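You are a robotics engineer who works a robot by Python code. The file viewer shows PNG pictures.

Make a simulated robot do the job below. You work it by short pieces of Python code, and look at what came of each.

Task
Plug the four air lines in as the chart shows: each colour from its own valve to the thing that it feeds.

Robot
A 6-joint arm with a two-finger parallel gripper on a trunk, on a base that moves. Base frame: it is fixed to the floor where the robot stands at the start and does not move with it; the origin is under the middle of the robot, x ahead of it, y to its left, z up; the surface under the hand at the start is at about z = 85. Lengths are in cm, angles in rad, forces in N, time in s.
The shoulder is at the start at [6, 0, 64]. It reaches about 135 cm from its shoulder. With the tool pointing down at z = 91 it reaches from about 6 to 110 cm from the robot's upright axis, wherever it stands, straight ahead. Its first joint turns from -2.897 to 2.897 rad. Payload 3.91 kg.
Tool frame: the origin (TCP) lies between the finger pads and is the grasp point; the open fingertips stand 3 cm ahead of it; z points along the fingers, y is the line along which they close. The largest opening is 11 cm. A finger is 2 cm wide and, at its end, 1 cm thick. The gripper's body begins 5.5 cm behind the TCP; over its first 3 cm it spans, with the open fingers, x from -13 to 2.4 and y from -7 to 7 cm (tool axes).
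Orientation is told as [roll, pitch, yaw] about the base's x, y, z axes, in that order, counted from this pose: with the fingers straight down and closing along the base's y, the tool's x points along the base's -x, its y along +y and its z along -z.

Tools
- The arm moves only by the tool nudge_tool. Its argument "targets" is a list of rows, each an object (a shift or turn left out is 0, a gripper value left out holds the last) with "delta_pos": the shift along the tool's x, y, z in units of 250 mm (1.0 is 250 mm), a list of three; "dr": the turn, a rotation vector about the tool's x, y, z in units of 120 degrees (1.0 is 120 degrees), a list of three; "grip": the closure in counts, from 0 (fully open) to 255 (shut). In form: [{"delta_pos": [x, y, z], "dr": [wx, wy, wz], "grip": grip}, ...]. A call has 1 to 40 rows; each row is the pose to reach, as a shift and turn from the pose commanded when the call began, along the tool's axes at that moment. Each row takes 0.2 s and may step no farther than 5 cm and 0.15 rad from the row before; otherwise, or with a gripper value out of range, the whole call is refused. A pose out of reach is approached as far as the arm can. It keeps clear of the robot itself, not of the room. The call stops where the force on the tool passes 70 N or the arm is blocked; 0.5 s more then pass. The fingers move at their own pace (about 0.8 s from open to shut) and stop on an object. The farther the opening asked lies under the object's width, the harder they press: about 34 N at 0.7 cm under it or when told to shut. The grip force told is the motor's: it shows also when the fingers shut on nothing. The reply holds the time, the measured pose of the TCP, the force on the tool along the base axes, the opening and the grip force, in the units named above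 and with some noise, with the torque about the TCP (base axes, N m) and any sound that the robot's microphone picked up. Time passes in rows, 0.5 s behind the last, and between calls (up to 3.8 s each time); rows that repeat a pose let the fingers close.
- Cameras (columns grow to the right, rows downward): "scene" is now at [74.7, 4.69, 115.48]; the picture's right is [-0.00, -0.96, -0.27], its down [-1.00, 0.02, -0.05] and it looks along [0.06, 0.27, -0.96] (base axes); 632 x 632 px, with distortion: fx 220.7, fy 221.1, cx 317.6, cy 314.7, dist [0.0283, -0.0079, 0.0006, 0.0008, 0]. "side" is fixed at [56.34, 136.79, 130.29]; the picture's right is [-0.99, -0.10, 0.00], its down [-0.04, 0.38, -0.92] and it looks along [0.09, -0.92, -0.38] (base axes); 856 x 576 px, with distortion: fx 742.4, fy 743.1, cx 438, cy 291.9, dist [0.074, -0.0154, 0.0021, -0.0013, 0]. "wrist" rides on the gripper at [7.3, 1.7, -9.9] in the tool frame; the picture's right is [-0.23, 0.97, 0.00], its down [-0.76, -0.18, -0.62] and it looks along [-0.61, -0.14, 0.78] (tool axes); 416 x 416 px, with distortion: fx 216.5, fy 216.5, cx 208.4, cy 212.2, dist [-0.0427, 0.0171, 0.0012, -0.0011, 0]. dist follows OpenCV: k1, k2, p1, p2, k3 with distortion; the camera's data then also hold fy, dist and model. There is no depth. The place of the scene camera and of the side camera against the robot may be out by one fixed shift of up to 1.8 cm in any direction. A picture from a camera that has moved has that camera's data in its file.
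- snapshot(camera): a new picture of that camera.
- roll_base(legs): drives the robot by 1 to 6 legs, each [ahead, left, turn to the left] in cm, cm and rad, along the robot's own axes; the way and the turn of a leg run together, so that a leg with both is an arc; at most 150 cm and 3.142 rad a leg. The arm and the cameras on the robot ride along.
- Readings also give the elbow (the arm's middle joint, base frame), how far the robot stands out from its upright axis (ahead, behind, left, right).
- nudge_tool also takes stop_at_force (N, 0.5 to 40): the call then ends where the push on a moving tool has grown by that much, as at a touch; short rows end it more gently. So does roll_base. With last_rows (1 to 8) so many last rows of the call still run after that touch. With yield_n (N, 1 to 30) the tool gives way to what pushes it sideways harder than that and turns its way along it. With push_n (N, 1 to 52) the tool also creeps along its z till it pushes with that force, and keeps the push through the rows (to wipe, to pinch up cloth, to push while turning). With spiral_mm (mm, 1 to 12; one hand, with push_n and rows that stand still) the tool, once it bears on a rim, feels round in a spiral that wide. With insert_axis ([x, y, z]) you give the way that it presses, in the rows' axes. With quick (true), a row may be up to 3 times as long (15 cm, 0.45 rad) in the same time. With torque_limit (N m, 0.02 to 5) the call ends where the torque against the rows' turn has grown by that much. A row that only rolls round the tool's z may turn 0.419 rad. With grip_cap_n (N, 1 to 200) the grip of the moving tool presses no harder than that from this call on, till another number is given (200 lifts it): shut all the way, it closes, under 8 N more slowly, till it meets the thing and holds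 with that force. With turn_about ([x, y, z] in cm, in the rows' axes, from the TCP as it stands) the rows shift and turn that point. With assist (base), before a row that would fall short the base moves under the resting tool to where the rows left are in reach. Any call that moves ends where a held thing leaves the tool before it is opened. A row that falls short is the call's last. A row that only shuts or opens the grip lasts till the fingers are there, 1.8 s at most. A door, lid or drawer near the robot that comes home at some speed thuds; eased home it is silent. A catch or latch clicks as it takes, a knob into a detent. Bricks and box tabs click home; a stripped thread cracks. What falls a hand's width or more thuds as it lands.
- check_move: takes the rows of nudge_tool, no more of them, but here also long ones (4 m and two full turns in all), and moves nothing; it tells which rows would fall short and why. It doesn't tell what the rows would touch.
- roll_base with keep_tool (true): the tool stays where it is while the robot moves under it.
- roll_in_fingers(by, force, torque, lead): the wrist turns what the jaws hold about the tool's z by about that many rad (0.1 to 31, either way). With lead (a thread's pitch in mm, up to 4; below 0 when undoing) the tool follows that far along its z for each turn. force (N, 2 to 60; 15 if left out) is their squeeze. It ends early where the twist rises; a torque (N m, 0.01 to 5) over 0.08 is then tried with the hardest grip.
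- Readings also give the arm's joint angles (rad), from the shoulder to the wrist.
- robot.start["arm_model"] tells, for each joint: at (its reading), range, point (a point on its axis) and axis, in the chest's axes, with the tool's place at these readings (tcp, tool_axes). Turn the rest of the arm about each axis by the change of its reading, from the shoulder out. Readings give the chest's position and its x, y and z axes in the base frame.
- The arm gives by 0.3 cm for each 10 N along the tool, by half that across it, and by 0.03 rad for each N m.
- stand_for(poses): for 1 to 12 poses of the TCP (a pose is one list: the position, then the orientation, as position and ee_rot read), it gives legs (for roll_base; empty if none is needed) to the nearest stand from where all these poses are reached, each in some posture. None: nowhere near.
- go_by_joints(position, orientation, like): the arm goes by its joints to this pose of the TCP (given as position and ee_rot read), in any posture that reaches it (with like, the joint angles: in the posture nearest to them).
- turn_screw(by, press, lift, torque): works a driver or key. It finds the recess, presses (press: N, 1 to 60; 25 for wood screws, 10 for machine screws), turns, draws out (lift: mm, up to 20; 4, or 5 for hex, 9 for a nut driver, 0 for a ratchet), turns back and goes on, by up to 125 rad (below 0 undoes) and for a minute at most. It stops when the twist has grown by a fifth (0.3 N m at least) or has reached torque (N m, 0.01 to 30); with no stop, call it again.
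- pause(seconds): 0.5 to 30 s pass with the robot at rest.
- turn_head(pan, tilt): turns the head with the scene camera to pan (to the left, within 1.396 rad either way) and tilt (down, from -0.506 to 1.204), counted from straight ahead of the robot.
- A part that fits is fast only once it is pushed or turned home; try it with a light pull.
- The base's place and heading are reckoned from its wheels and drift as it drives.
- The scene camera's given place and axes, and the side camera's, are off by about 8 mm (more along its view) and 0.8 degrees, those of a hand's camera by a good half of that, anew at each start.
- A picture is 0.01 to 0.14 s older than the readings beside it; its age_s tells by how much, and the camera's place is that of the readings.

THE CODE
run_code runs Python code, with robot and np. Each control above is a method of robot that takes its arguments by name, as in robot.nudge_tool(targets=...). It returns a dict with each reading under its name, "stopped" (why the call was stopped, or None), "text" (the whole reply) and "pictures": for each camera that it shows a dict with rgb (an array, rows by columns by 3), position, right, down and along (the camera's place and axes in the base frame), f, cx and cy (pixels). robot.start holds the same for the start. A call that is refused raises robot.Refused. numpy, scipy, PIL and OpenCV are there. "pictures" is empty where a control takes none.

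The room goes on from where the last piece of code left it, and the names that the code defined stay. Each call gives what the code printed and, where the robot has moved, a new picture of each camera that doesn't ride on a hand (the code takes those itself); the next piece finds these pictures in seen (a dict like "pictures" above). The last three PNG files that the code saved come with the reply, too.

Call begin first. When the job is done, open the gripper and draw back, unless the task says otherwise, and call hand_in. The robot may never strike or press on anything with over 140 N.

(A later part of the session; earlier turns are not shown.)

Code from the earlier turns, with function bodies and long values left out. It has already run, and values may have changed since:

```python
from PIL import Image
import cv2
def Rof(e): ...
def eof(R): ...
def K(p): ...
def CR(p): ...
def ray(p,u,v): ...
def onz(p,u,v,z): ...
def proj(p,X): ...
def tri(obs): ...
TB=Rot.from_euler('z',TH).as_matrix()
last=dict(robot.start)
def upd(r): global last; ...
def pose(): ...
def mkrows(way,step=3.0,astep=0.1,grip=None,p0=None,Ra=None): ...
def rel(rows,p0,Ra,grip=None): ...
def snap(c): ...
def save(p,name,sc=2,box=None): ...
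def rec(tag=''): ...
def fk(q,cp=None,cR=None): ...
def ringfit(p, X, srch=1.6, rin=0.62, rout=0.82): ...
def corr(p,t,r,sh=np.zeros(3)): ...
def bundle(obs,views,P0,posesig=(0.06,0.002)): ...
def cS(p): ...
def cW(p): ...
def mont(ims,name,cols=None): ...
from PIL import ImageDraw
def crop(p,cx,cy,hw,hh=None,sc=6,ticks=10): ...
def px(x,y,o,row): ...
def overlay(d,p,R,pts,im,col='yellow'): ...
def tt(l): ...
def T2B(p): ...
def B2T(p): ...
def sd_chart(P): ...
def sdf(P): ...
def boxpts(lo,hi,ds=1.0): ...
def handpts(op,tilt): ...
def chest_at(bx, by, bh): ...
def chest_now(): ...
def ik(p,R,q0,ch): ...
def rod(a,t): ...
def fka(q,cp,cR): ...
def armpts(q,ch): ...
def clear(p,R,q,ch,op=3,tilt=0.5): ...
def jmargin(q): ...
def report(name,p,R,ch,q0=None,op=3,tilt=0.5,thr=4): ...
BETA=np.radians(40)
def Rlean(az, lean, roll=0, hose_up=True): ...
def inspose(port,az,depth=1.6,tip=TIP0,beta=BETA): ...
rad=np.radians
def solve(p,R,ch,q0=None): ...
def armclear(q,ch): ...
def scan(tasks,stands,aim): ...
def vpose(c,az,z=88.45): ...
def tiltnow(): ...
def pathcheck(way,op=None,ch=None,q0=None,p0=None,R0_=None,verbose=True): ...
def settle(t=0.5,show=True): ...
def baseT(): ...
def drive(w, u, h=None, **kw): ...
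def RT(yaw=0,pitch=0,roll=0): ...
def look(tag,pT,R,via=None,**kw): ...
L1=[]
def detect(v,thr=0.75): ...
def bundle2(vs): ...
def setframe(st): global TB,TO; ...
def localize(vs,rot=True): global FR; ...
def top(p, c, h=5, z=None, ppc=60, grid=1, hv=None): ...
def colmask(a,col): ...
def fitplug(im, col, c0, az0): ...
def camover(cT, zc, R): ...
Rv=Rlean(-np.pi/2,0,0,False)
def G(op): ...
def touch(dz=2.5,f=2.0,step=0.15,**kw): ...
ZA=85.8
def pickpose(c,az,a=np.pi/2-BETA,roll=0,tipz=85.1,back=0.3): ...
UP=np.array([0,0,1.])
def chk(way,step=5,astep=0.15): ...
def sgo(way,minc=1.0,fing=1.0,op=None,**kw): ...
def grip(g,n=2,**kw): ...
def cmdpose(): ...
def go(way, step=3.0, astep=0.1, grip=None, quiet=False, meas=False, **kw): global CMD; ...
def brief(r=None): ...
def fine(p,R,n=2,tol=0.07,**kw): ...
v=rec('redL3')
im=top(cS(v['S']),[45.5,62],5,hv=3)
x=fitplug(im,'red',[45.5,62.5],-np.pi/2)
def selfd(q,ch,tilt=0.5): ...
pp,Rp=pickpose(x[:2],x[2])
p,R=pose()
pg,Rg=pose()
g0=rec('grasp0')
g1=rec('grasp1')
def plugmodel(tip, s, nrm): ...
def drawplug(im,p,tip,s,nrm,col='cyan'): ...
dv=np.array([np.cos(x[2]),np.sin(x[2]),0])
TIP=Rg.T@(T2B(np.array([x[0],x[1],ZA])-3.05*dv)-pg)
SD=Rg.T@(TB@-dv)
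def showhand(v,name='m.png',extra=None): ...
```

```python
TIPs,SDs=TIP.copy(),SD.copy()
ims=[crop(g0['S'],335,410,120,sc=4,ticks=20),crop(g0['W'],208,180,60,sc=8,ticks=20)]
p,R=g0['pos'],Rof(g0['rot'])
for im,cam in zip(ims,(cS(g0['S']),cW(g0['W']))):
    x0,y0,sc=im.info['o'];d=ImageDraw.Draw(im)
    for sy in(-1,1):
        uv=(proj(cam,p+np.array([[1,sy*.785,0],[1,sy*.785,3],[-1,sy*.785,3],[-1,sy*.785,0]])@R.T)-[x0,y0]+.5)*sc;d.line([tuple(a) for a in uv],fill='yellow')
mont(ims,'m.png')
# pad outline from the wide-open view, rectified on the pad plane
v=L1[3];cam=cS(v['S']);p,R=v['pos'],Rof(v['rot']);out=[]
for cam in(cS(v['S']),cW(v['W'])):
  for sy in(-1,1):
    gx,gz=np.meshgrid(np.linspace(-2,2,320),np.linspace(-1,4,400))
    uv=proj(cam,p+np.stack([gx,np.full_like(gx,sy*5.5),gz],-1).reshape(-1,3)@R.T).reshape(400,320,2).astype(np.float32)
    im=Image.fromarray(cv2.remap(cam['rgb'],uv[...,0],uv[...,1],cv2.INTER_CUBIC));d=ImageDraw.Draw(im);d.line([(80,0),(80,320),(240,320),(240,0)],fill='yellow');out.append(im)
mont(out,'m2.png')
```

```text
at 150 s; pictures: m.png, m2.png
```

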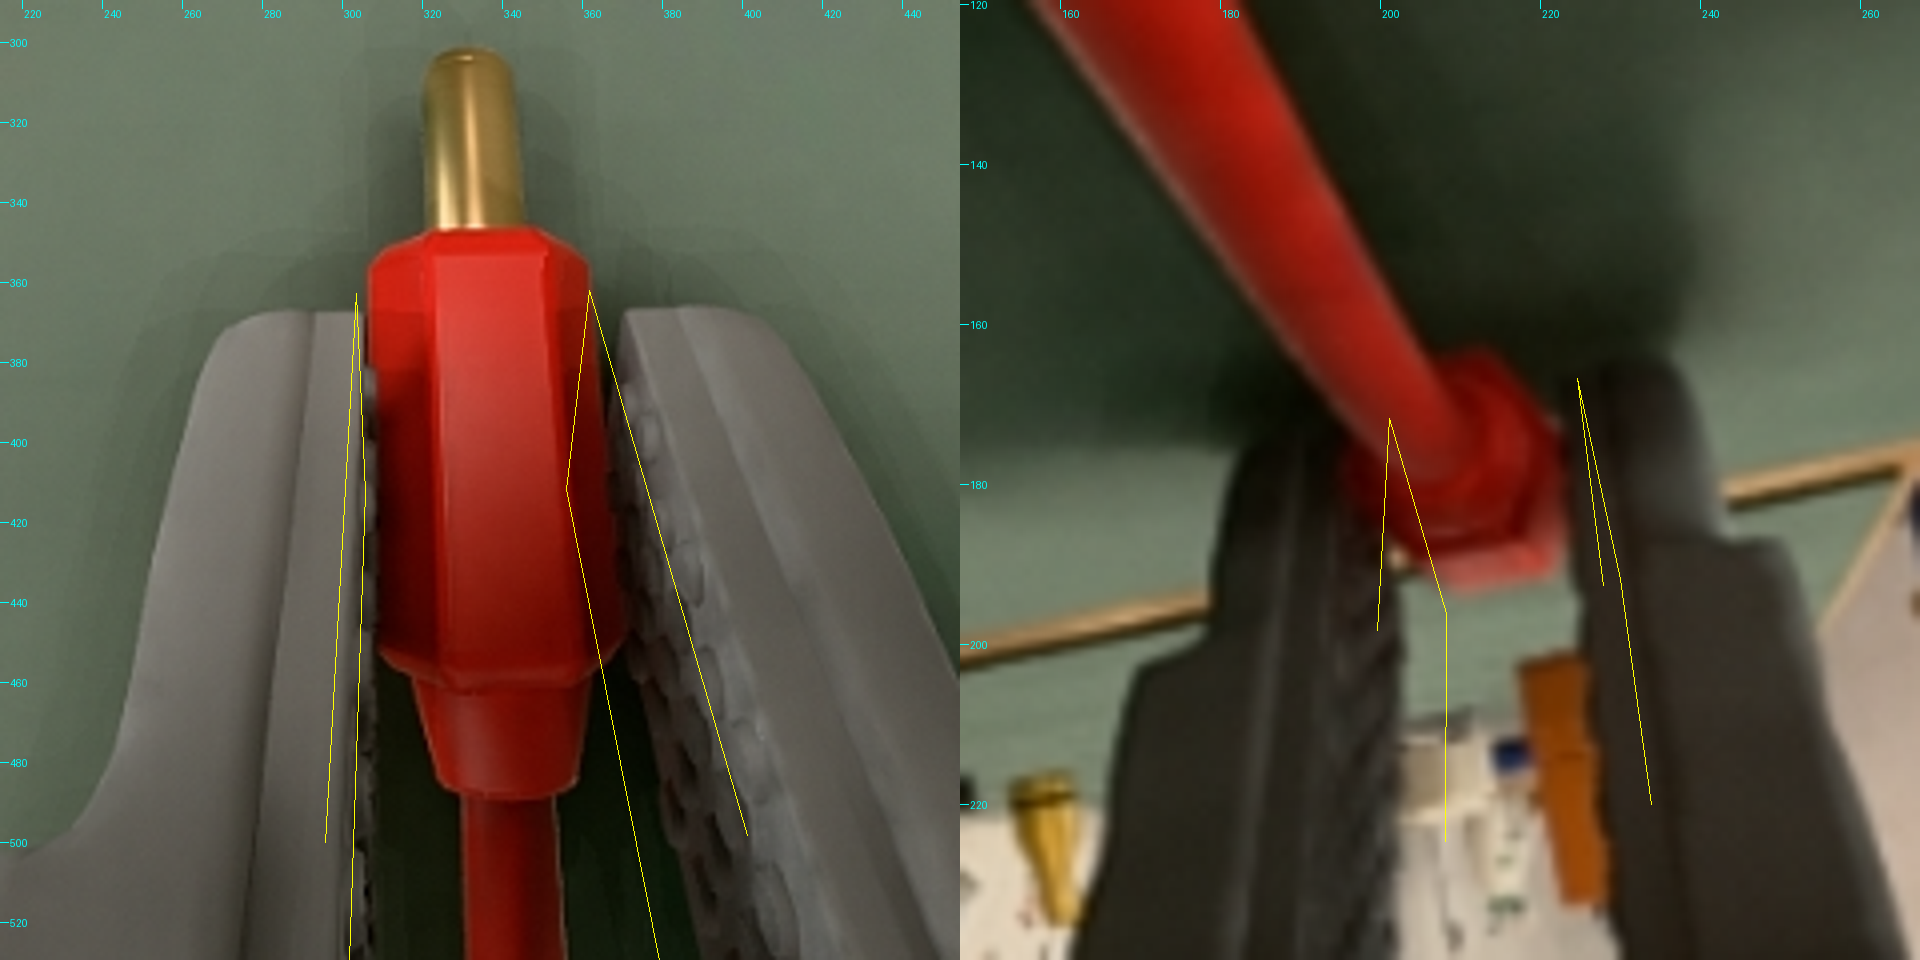

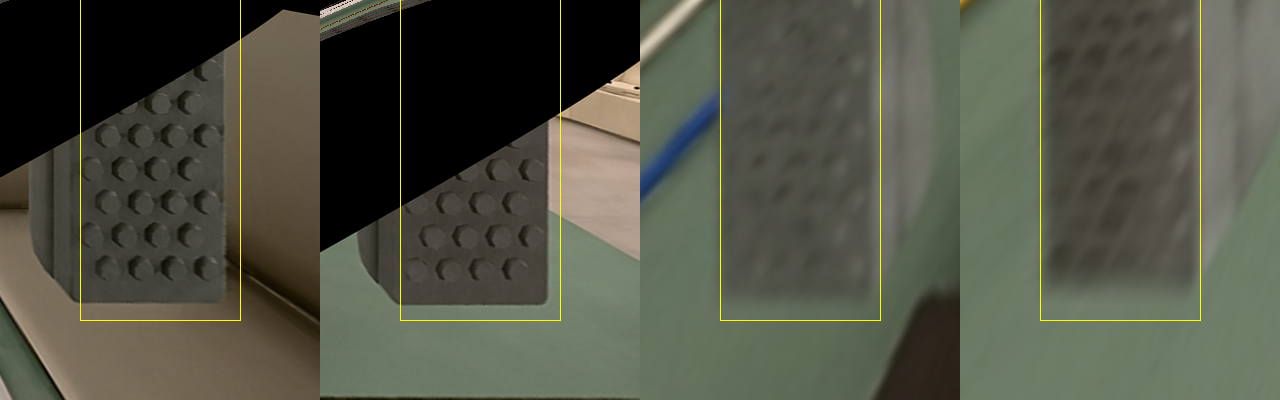

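```python
grip(G(3.6));settle(show=False);v=rec('r')
im=top(cS(v['S']),[45.5,62.5],5,hv=3);x=fitplug(im,'red',x[:2],x[2]);print(x);im.save('m0.png')
def descend_pick(x,a=np.pi/2-BETA,side=0.4,back=0.2,h=2.0):
    pp,Rp=pickpose(x[:2],x[2],a=a,tipz=84.9,back=back);pp=pp+side*Rp[:,1]
    go([(pp+h*UP,Rp)],quiet=True);go([(pp+1.0*UP,Rp)],step=0.6,quiet=True);fine(pp+1.0*UP,Rp,tol=0.1)
    pm,Rm=pose();go([(pm-1.6*UP,Rm)],step=0.12,stop_at_force=2.5,meas=True,quiet=True);settle(0.5)
    p,R=pose();print('corner z %.2f'%(p+R@[1,0,3])[2],'off planned (tool y, along hose, z)',(p-pp)@R[:,1],(p-pp)@TB@[np.cos(x[2]),np.sin(x[2]),0],(p-pp)[2])
    return pp,Rp
pp,Rp=descend_pick(x)
grip(255,grip_cap_n=12)
g0=rec('grasp0')
mont([crop(g0['S'],335,410,120,sc=4,ticks=20),crop(g0['W'],208,180,60,sc=8,ticks=20)],'m.png')
```

```text
t 150.4 posT [45.7  60.55 90.02] rot [0.003, -0.872, 1.737] F [-0.18, 0.35, -0.2] M [0.04, 0.02, -0.04] open 3.6 gf 0.0
[45.62 62.8  -1.61]
t 155.6 posT [45.16 60.97 87.73] rot [0.002, -0.874, 1.727] F [-0.1, -0.7, 1.0] M [-0.01, 0.02, -0.04] open 3.6 gf 0.2
    ["stopped in row 11: the force on the tool changed by as much as was asked; the commanded pose now lies on the row's line, as far along as the tool got"]
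t 156.1 posT [45.11 60.98 87.73] rot [0.002, -0.874, 1.727] F [-0.23, 0.01, -0.24] M [-0.03, 0.01, 0.05] open 3.6 gf 0.0
corner z 85.04 off planned (tool y, along hose, z) 0.028775596428391437 -0.019514468692587845 0.13559272782140397
t 158.3 posT [45.11 60.99 87.74] rot [0.009, -0.879, 1.718] F [-0.11, 0.16, 0.26] M [0.02, 0.03, -0.02] open 1.66 gf 10.1
at 158 s; pictures: scene, side, m0.png, m.png
```

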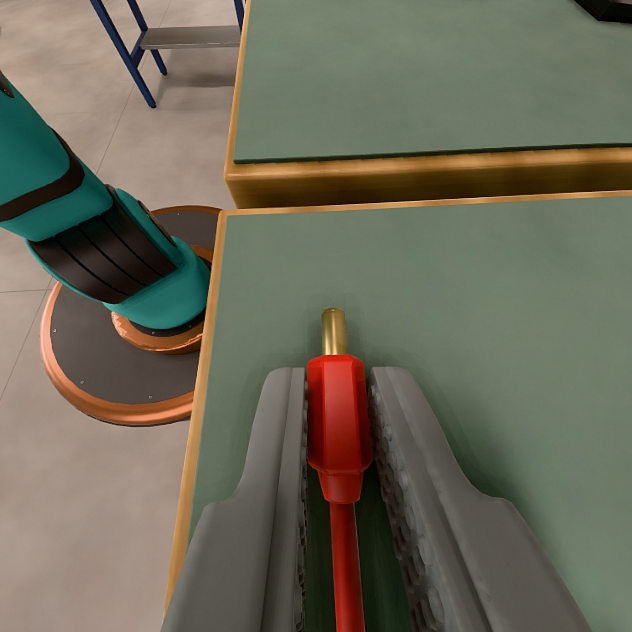

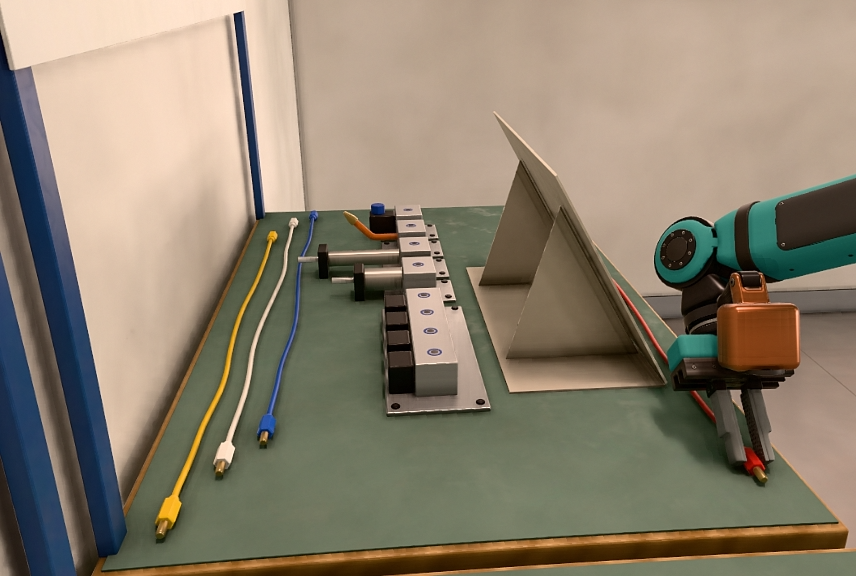

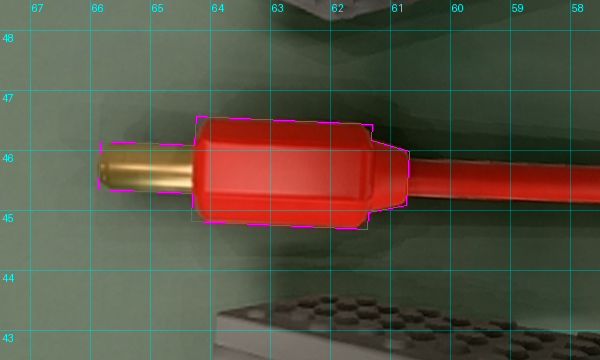

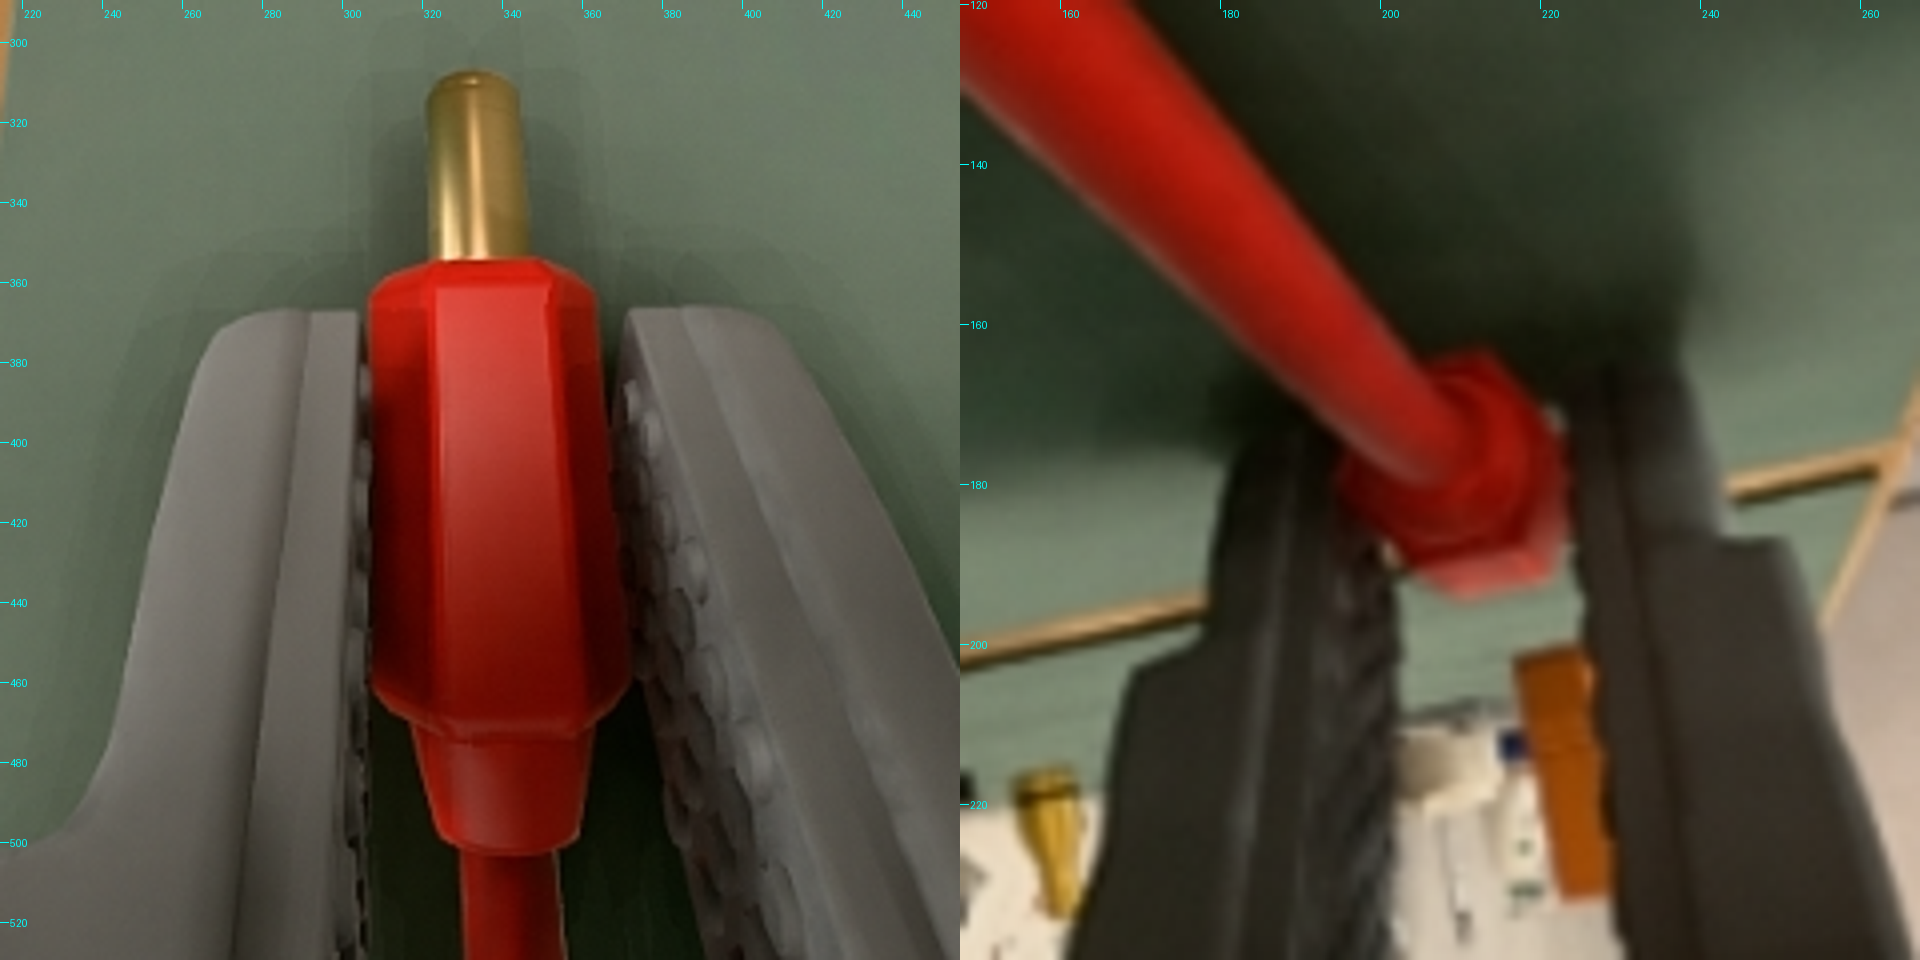

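```python
pg,Rg=pose()
go([(pg+1.5*UP,Rg)],step=0.5,meas=True);settle(1)
ims=[]
def gshot():
    s=snap('scene');w=snap('wrist');return [crop(s,335,410,120,sc=2,ticks=20),crop(w,208,180,40,sc=6,ticks=20)]
ims+=gshot()
for cap in(20,30):
    if last['opening']<1:break
    grip(255,grip_cap_n=cap);settle(2);ims+=gshot()
mont(ims,'m.png',2)
```

```text
t 159.4 posT [45.06 60.88 89.31] rot [0.009, -0.879, 1.716] F [0.1, 0.2, 0.0] M [0.01, 0.0, 0.01] open 1.66 gf 9.3
t 160.4 posT [45.05 60.88 89.29] rot [0.009, -0.879, 1.716] F [0.08, -0.43, -0.24] M [-0.03, 0.0, 0.01] open 1.66 gf 9.7
t 161.1 posT [45.09 60.89 89.28] rot [-0.006, -0.879, 1.729] F [-0.14, -0.56, -0.31] M [-0.01, -0.01, -0.02] open 1.61 gf 19.4
t 163.1 posT [45.09 60.89 89.28] rot [-0.004, -0.879, 1.729] F [0.0, -0.37, -0.06] M [0.0, 0.02, 0.05] open 1.61 gf 19.3
t 163.6 posT [45.05 60.89 89.28] rot [-0.005, -0.882, 1.729] F [-0.17, -0.59, -0.2] M [-0.04, 0.02, 0.01] open 1.56 gf 32.8
t 165.6 posT [45.05 60.89 89.28] rot [-0.005, -0.882, 1.729] F [0.1, -0.54, -0.18] M [0.0, -0.03, 0.01] open 1.56 gf 33.1
at 166 s; pictures: scene, side, m.png
```

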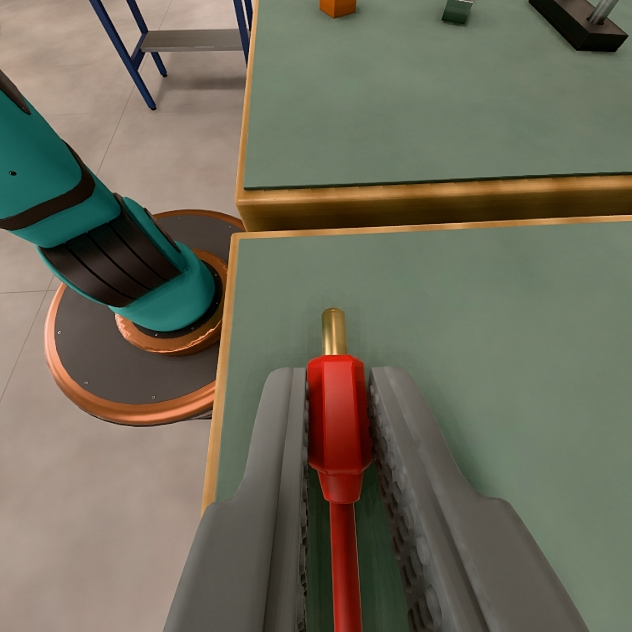

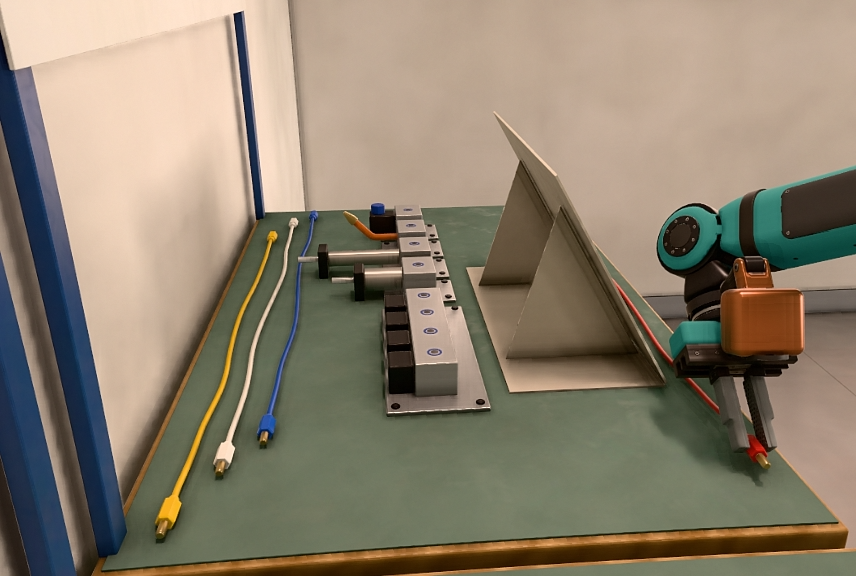

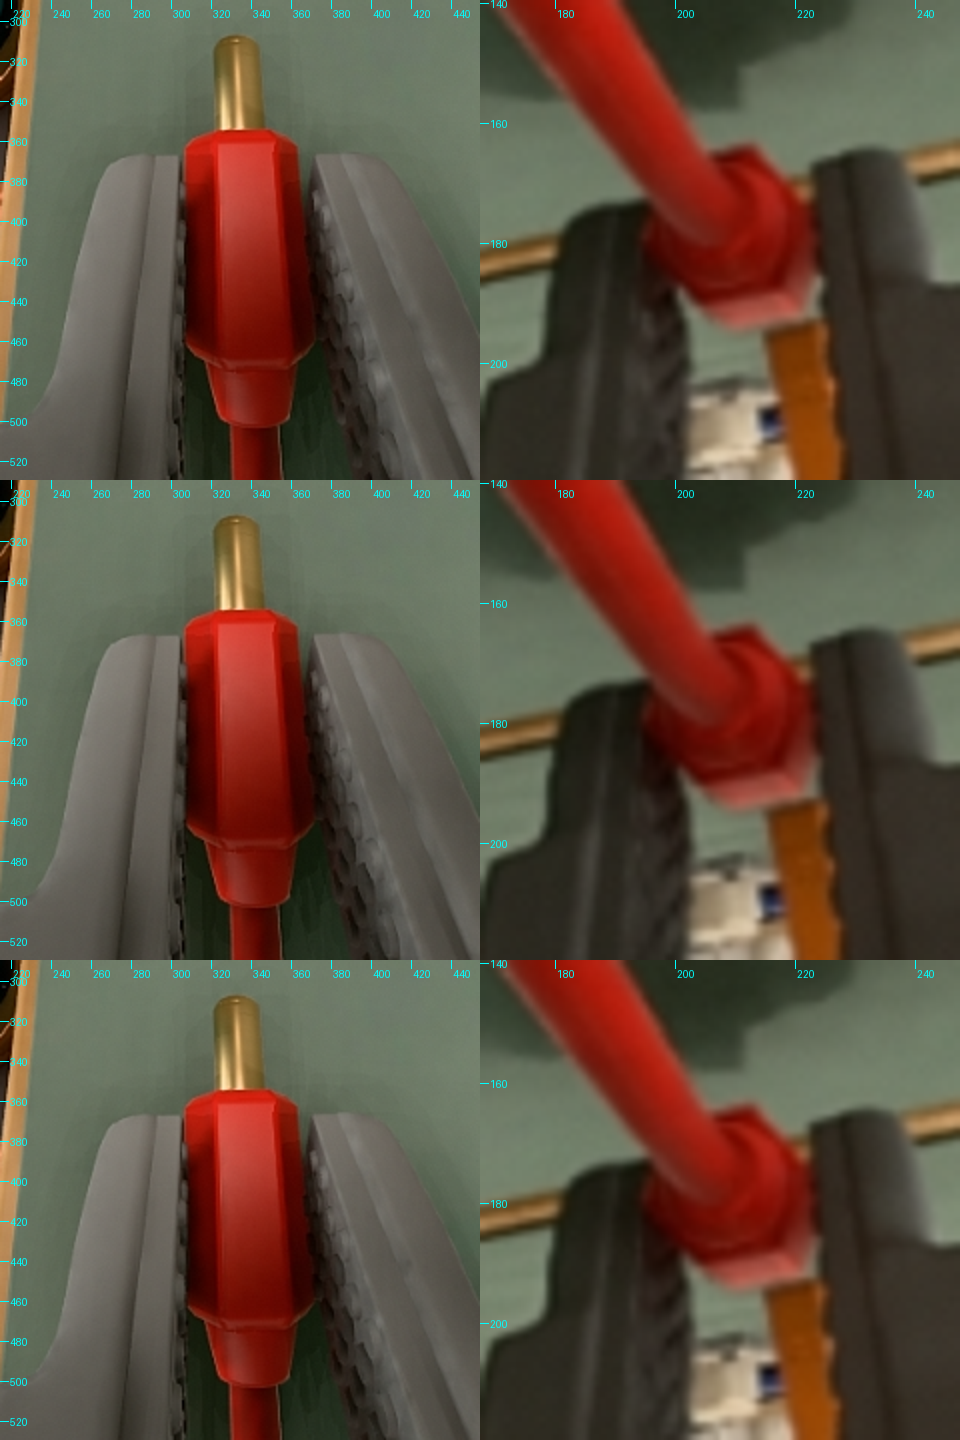

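```python
p,R=pose();go([(p-1.3*UP,R)],step=0.4,meas=True)
grip(G(2.8))
p,R=pose();go([(p-1.0*UP-0.0*TB[:,1],R)],step=0.12,stop_at_force=5,meas=True);settle(0.5)
p,R=pose();print('corner z %.2f'%(p+R@[1,0,3])[2])
grip(255,grip_cap_n=12);p,R=pose();print('corner z %.2f'%(p+R@[1,0,3])[2])
mont(gshot(),'m.png')
```

```text
t 166.8 posT [45.15 60.99 87.91] rot [-0.001, -0.877, 1.725] F [0.1, -0.1, -0.8] M [0.02, -0.05, 0.01] open 1.56 gf 33.1
t 167.5 posT [45.2 61.  87.9] rot [0.001, -0.877, 1.725] F [-0.14, -0.05, -0.02] M [0.02, -0.02, -0.01] open 2.8 gf 0.0
t 169.1 posT [45.   60.82 87.68] rot [0.001, -0.877, 1.725] F [0.2, -0.8, 0.1] M [0.02, 0.0, 0.0] open 2.8 gf 0.1
    ["stopped in row 5: the force on the tool changed by as much as was asked; the commanded pose now lies on the row's line, as far along as the tool got"]
t 169.6 posT [44.97 60.84 87.68] rot [0.001, -0.877, 1.725] F [0.42, -0.16, 0.39] M [0.0, -0.02, -0.01] open 2.8 gf 0.1
corner z 84.99
t 171.2 posT [45.15 61.01 87.57] rot [0.003, -0.881, 1.723] F [0.14, -0.16, 0.07] M [0.0, -0.02, 0.01] open 1.64 gf 9.8
corner z 84.89
at 171 s; pictures: scene, side, m.png
```

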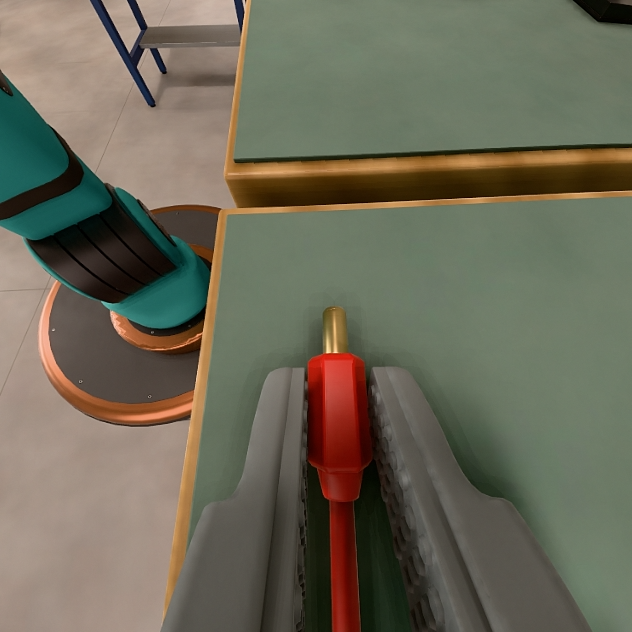

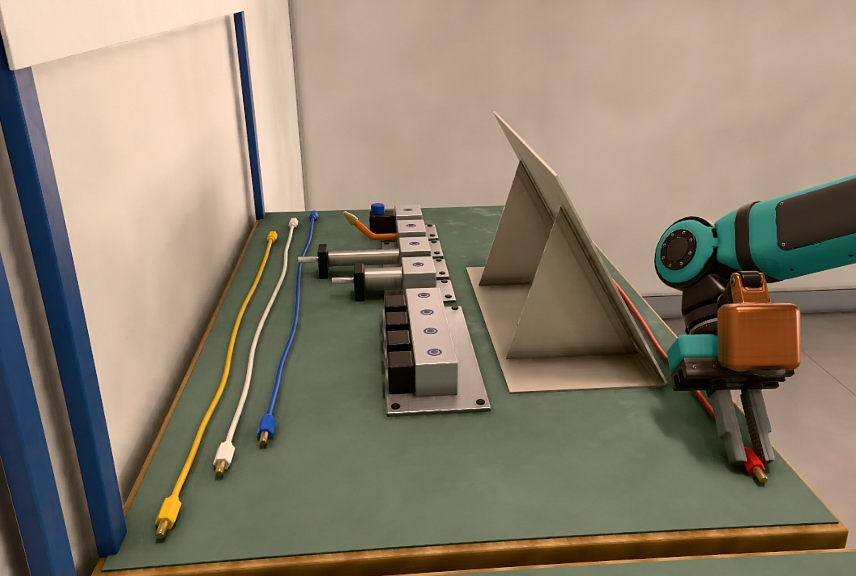

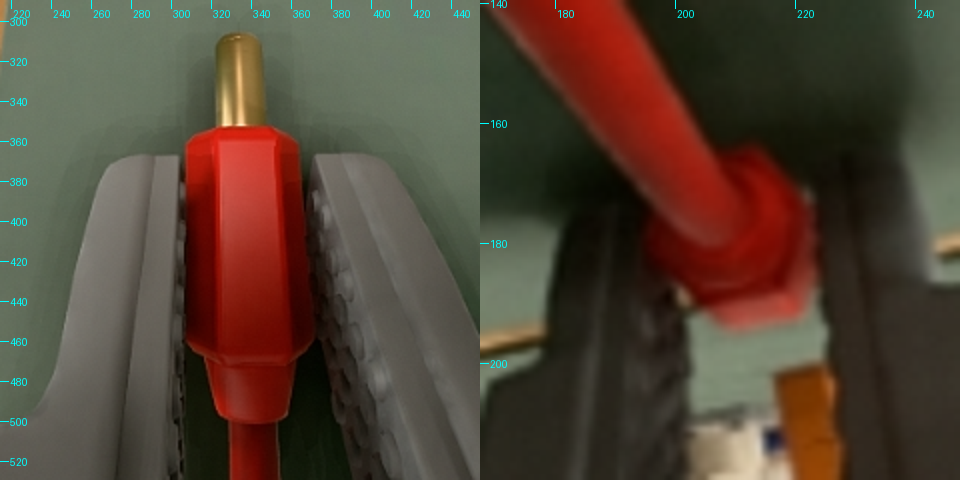

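```python
grip(255,grip_cap_n=22)
pg,Rg=pose();g0=rec('grasp0')
go([(pg+2*UP,Rg)],step=0.6,meas=True);settle(0.5);ims=gshot()
def plugpose(cT,az,pitch):
    # TCP pose with the grip point at cT; tool lean: pitch<0 over the hose (toward az+pi), pitch>0 toward az
    R=Rlean(az,pitch);return T2B(cT)-R@np.array([0.3,0,2.6]),R
way=[plugpose([45.5,60,92],rad(88),rad(-25)),plugpose([46,57,96],rad(88),0)]
sgo(way,step=1.5,astep=0.06);settle(1);ims+=gshot();mont(ims,'m.png',2)
```

```text
t 171.7 posT [45.14 60.99 87.57] rot [0.006, -0.881, 1.721] F [-0.13, 0.19, 0.09] M [0.0, 0.02, -0.01] open 1.61 gf 19.9
t 173.0 posT [44.98 60.99 89.69] rot [0.004, -0.879, 1.723] F [-0.4, 0.0, -0.8] M [-0.02, 0.0, 0.02] open 1.61 gf 20.3
t 173.5 posT [44.99 60.99 89.68] rot [0.006, -0.881, 1.723] F [-0.08, -0.52, -0.45] M [-0.02, -0.02, -0.02] open 1.61 gf 20.3
path 16 rows, ikerr 0.00, jm (0.2, 5, 0), qend [ 0.2  -0.27  1.98 -0.    1.43 -2.3 ] {'finger': (2.5, 'table', 0)}
t 177.7 posT [46.07 57.22 98.72] rot [-0.003, 0.006, 1.734] F [-0.2, 0.0, 0.1] M [0.0, -0.04, -0.02] open 1.61 gf 19.3
t 178.7 posT [46.05 57.17 98.71] rot [-0.003, 0.006, 1.734] F [0.18, 0.03, -0.57] M [0.0, 0.0, -0.02] open 1.61 gf 20.5
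at 179 s; pictures: scene, side, m.png
```

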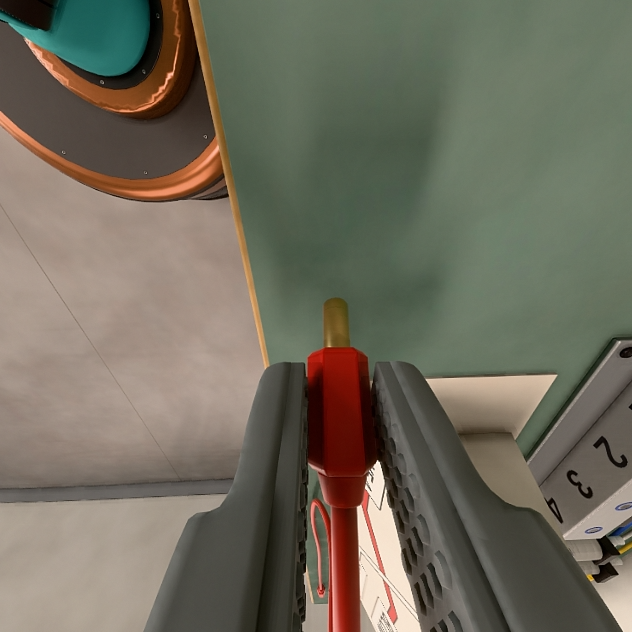

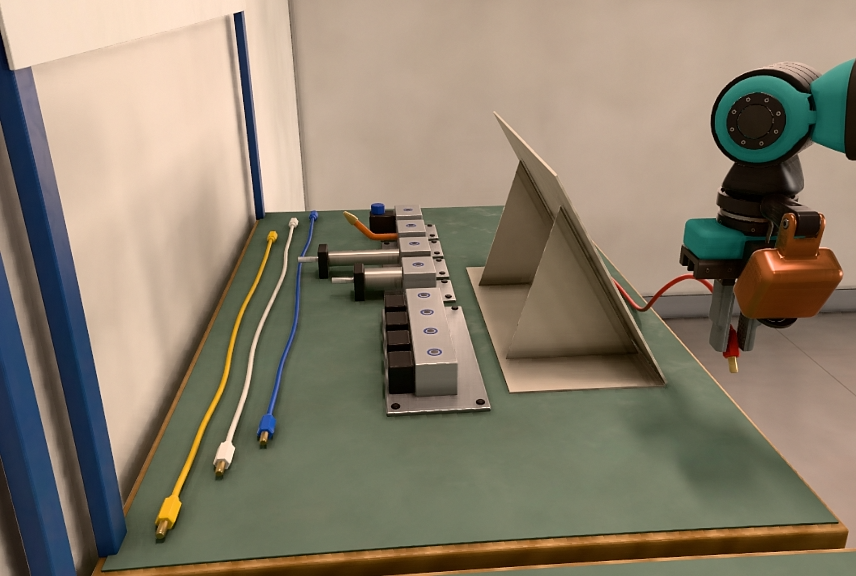

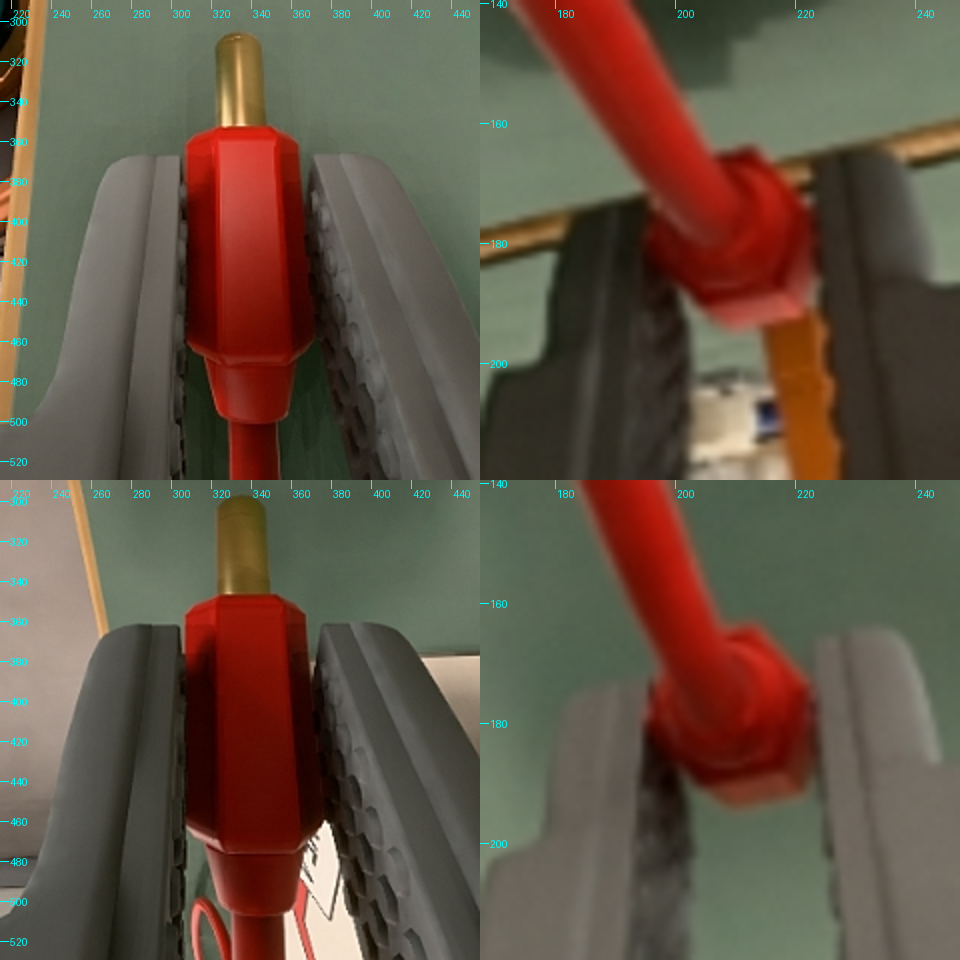

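```python
dv=np.array([np.cos(x[2]),np.sin(x[2]),0])
TIP=np.array([-1.70,0,4.98]);SD=np.array([-np.sin(BETA),0,np.cos(BETA)])
drive(11.5,102.5,keep_tool=True);CMD=None
def tippose(tT,az,lean=None):
    R=Rlean(az,BETA if lean is None else lean);return T2B(tT)-R@TIP,R
az=rad(58)
way=[tippose([47,50,103],rad(85),rad(25)),tippose([50,38,113],rad(80)),tippose([56,29,116.5],rad(75)),tippose([67,26,116],rad(68)),tippose([74,27,107],rad(60)),tippose([75.5,27.2,94],az),tippose([75.5,27.2,88.5],az)]
pathcheck(way);print(chk(way))
for i in range(1,len(way)+1): pathcheck(way[:i])
```

```text
t 181.8 posT [46.12 57.25 98.5 ] rot [-0.003, 0.007, 1.732] F [0.0, -0.2, 0.9] M [0.02, 0.05, -0.02] open 1.61 gf 20.2
base [ 12.25 102.6   -0.56]
path 55 rows, ikerr 0.02, jm (0.42, 5, 41), qend [ 0.17  0.54  1.18 -0.71  1.35 -1.61] {'finger': (0.2, 'valves', 54), 'head': (0.8, 'valves', 54), 'upper': (3.1, 'nb', 50), 'fore': (3.0, 'chart', 54)}
every row is in reach
path 8 rows, ikerr 0.00, jm (0.52, 6, 0), qend [ 0.36 -0.15  1.74 -0.31  1.23 -2.34] {}
path 18 rows, ikerr 0.01, jm (0.52, 6, 0), qend [ 0.36  0.    1.46 -0.53  1.21 -2.24] {}
path 26 rows, ikerr 0.01, jm (0.52, 6, 0), qend [ 0.36  0.23  1.12 -0.55  1.35 -2.23] {}
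path 34 rows, ikerr 0.01, jm (0.45, 5, 33), qend [ 0.26  0.47  0.77 -0.62  1.56 -2.11] {}
path 42 rows, ikerr 0.01, jm (0.42, 5, 41), qend [ 0.18  0.55  0.82 -0.68  1.59 -1.87] {'upper': (3.2, 'nb', 41)}
path 51 rows, ikerr 0.02, jm (0.42, 5, 41), qend [ 0.17  0.54  1.08 -0.7   1.42 -1.67] {'upper': (3.1, 'nb', 50), 'fore': (3.8, 'chart', 50)}
path 55 rows, ikerr 0.02, jm (0.42, 5, 41), qend [ 0.17  0.54  1.18 -0.71  1.35 -1.61] {'finger': (0.2, 'valves', 54), 'head': (0.8, 'valves', 54), 'upper': (3.1, 'nb', 50), 'fore': (3.0, 'chart', 54)}
at 182 s; pictures: scene, side
```

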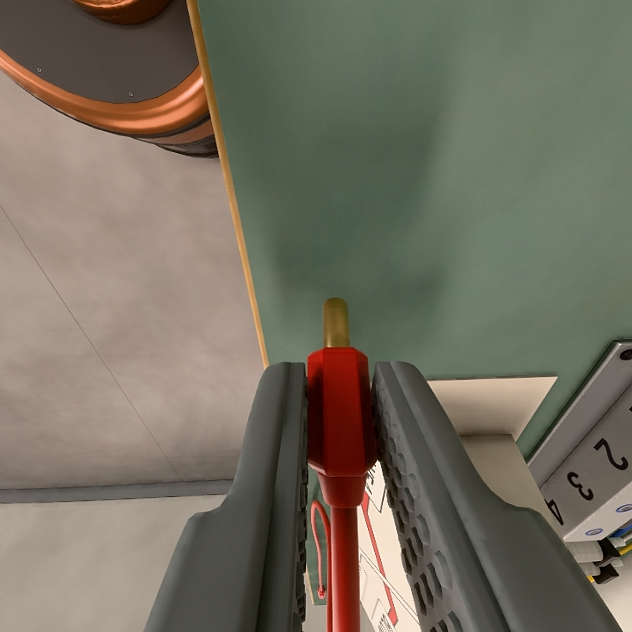

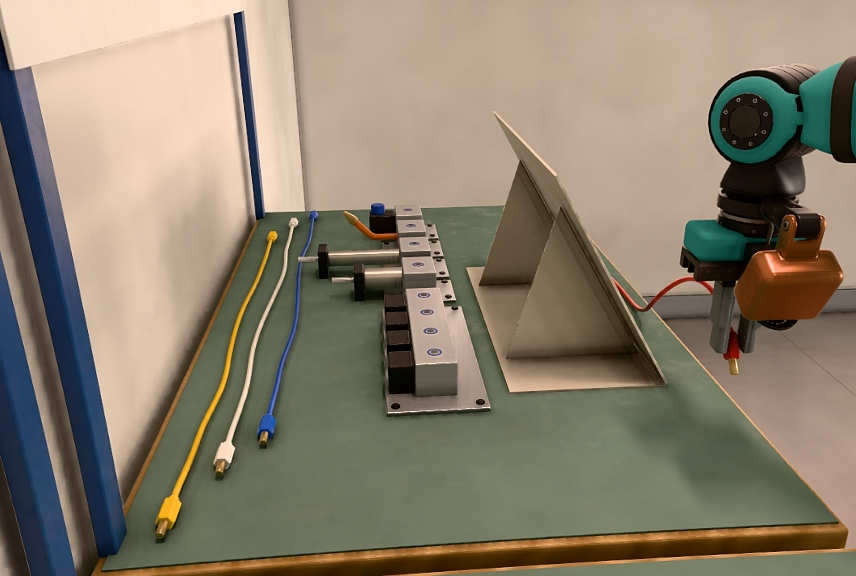

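```python
sgo(way[:2],step=1.5,astep=0.06);settle(1)
mont(gshot(),'m.png',2);save(snap('wrist'),'w.png',2)
```

```text
path 18 rows, ikerr 0.01, jm (0.52, 6, 0), qend [ 0.36  0.    1.46 -0.53  1.21 -2.24] {}
t 186.8 posT [ 50.22  40.09 118.13] rot [0.004, 0.695, 1.597] F [0.0, 0.4, -0.6] M [0.02, 0.0, 0.0] open 1.61 gf 20.5
t 187.8 posT [ 50.23  40.09 118.12] rot [0.004, 0.695, 1.597] F [-0.05, 0.05, -0.18] M [0.05, 0.0, -0.02] open 1.61 gf 19.6
at 188 s; pictures: scene, side, m.png, w.png
```

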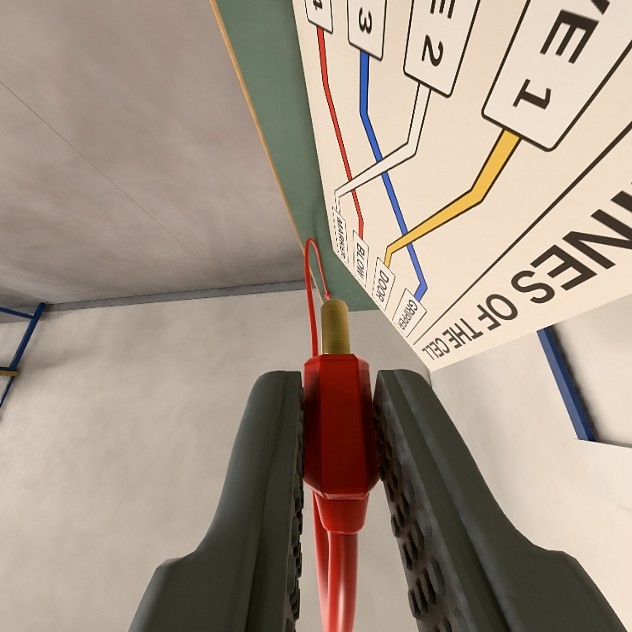

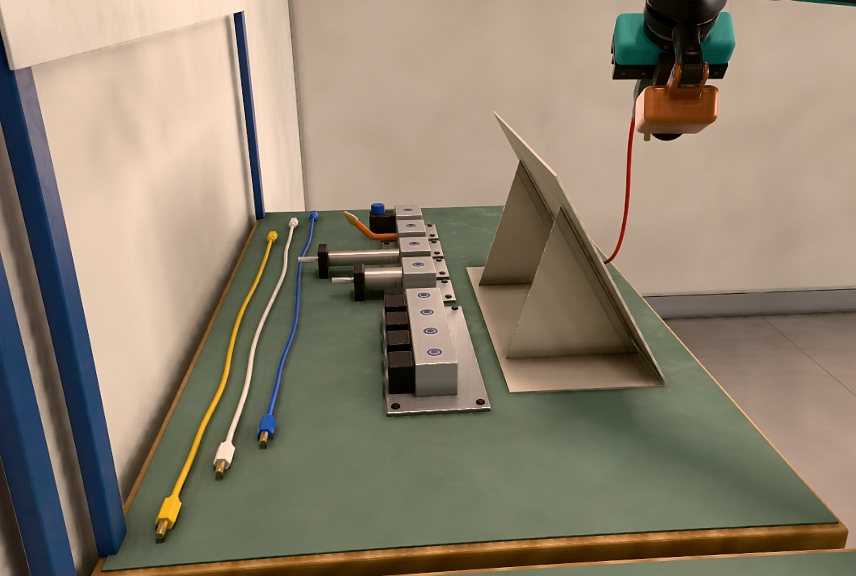

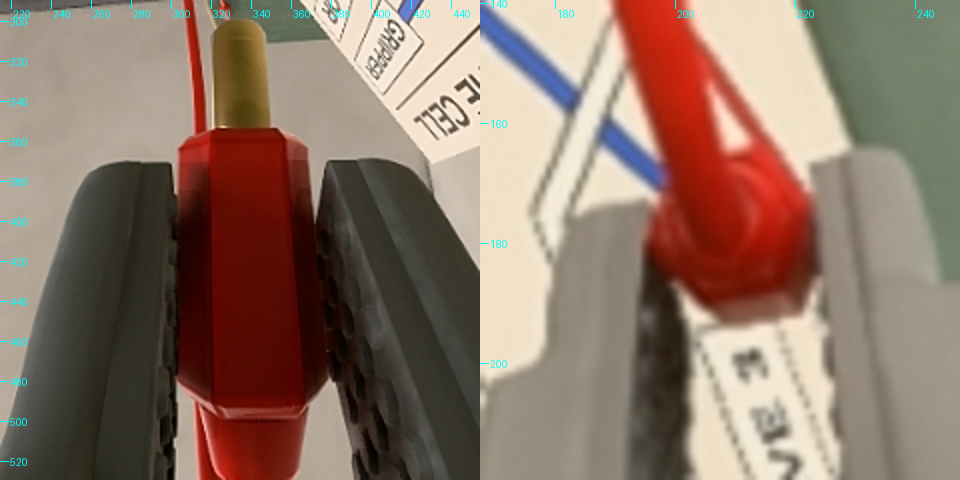

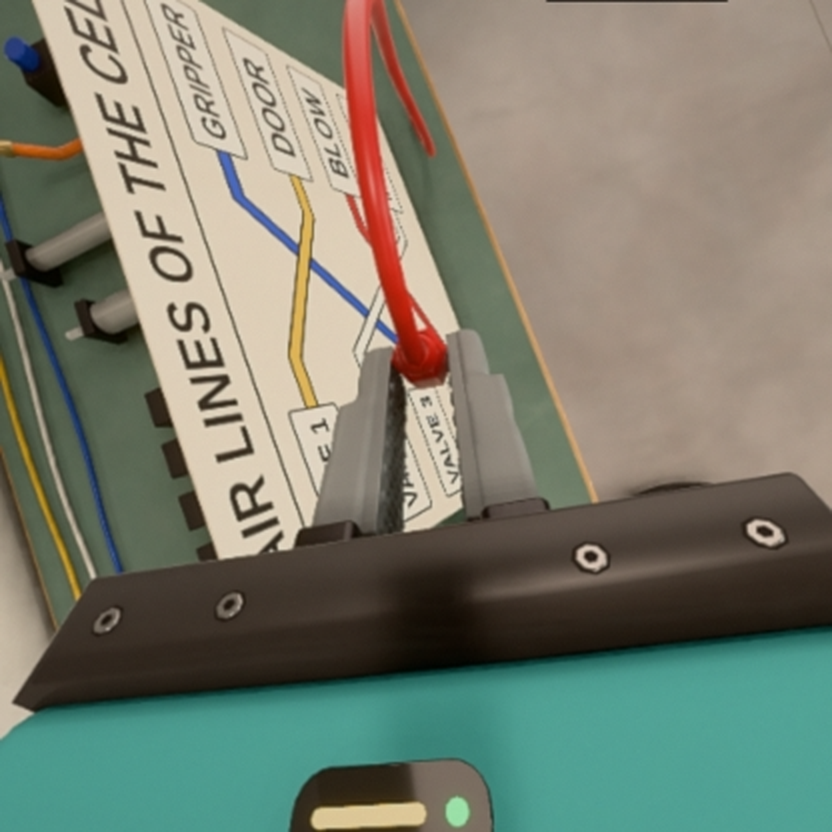

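```python
sgo(way[2:5],step=1.2,astep=0.06);settle(1)
save(snap('wrist'),'w.png',2)
```

```text
path 24 rows, ikerr 0.01, jm (0.42, 5, 23), qend [ 0.18  0.55  0.82 -0.68  1.59 -1.87] {'upper': (3.2, 'nb', 23)}
t 194.3 posT [ 75.01  28.63 111.95] rot [0.002, 0.692, 1.254] F [0.6, -1.2, 0.3] M [0.04, 0.01, 0.02] open 1.61 gf 20.0
t 195.3 posT [ 75.01  28.61 111.97] rot [0.002, 0.692, 1.254] F [0.09, -0.03, -0.34] M [0.04, -0.03, -0.01] open 1.61 gf 20.3
at 195 s; pictures: scene, side, w.png
```

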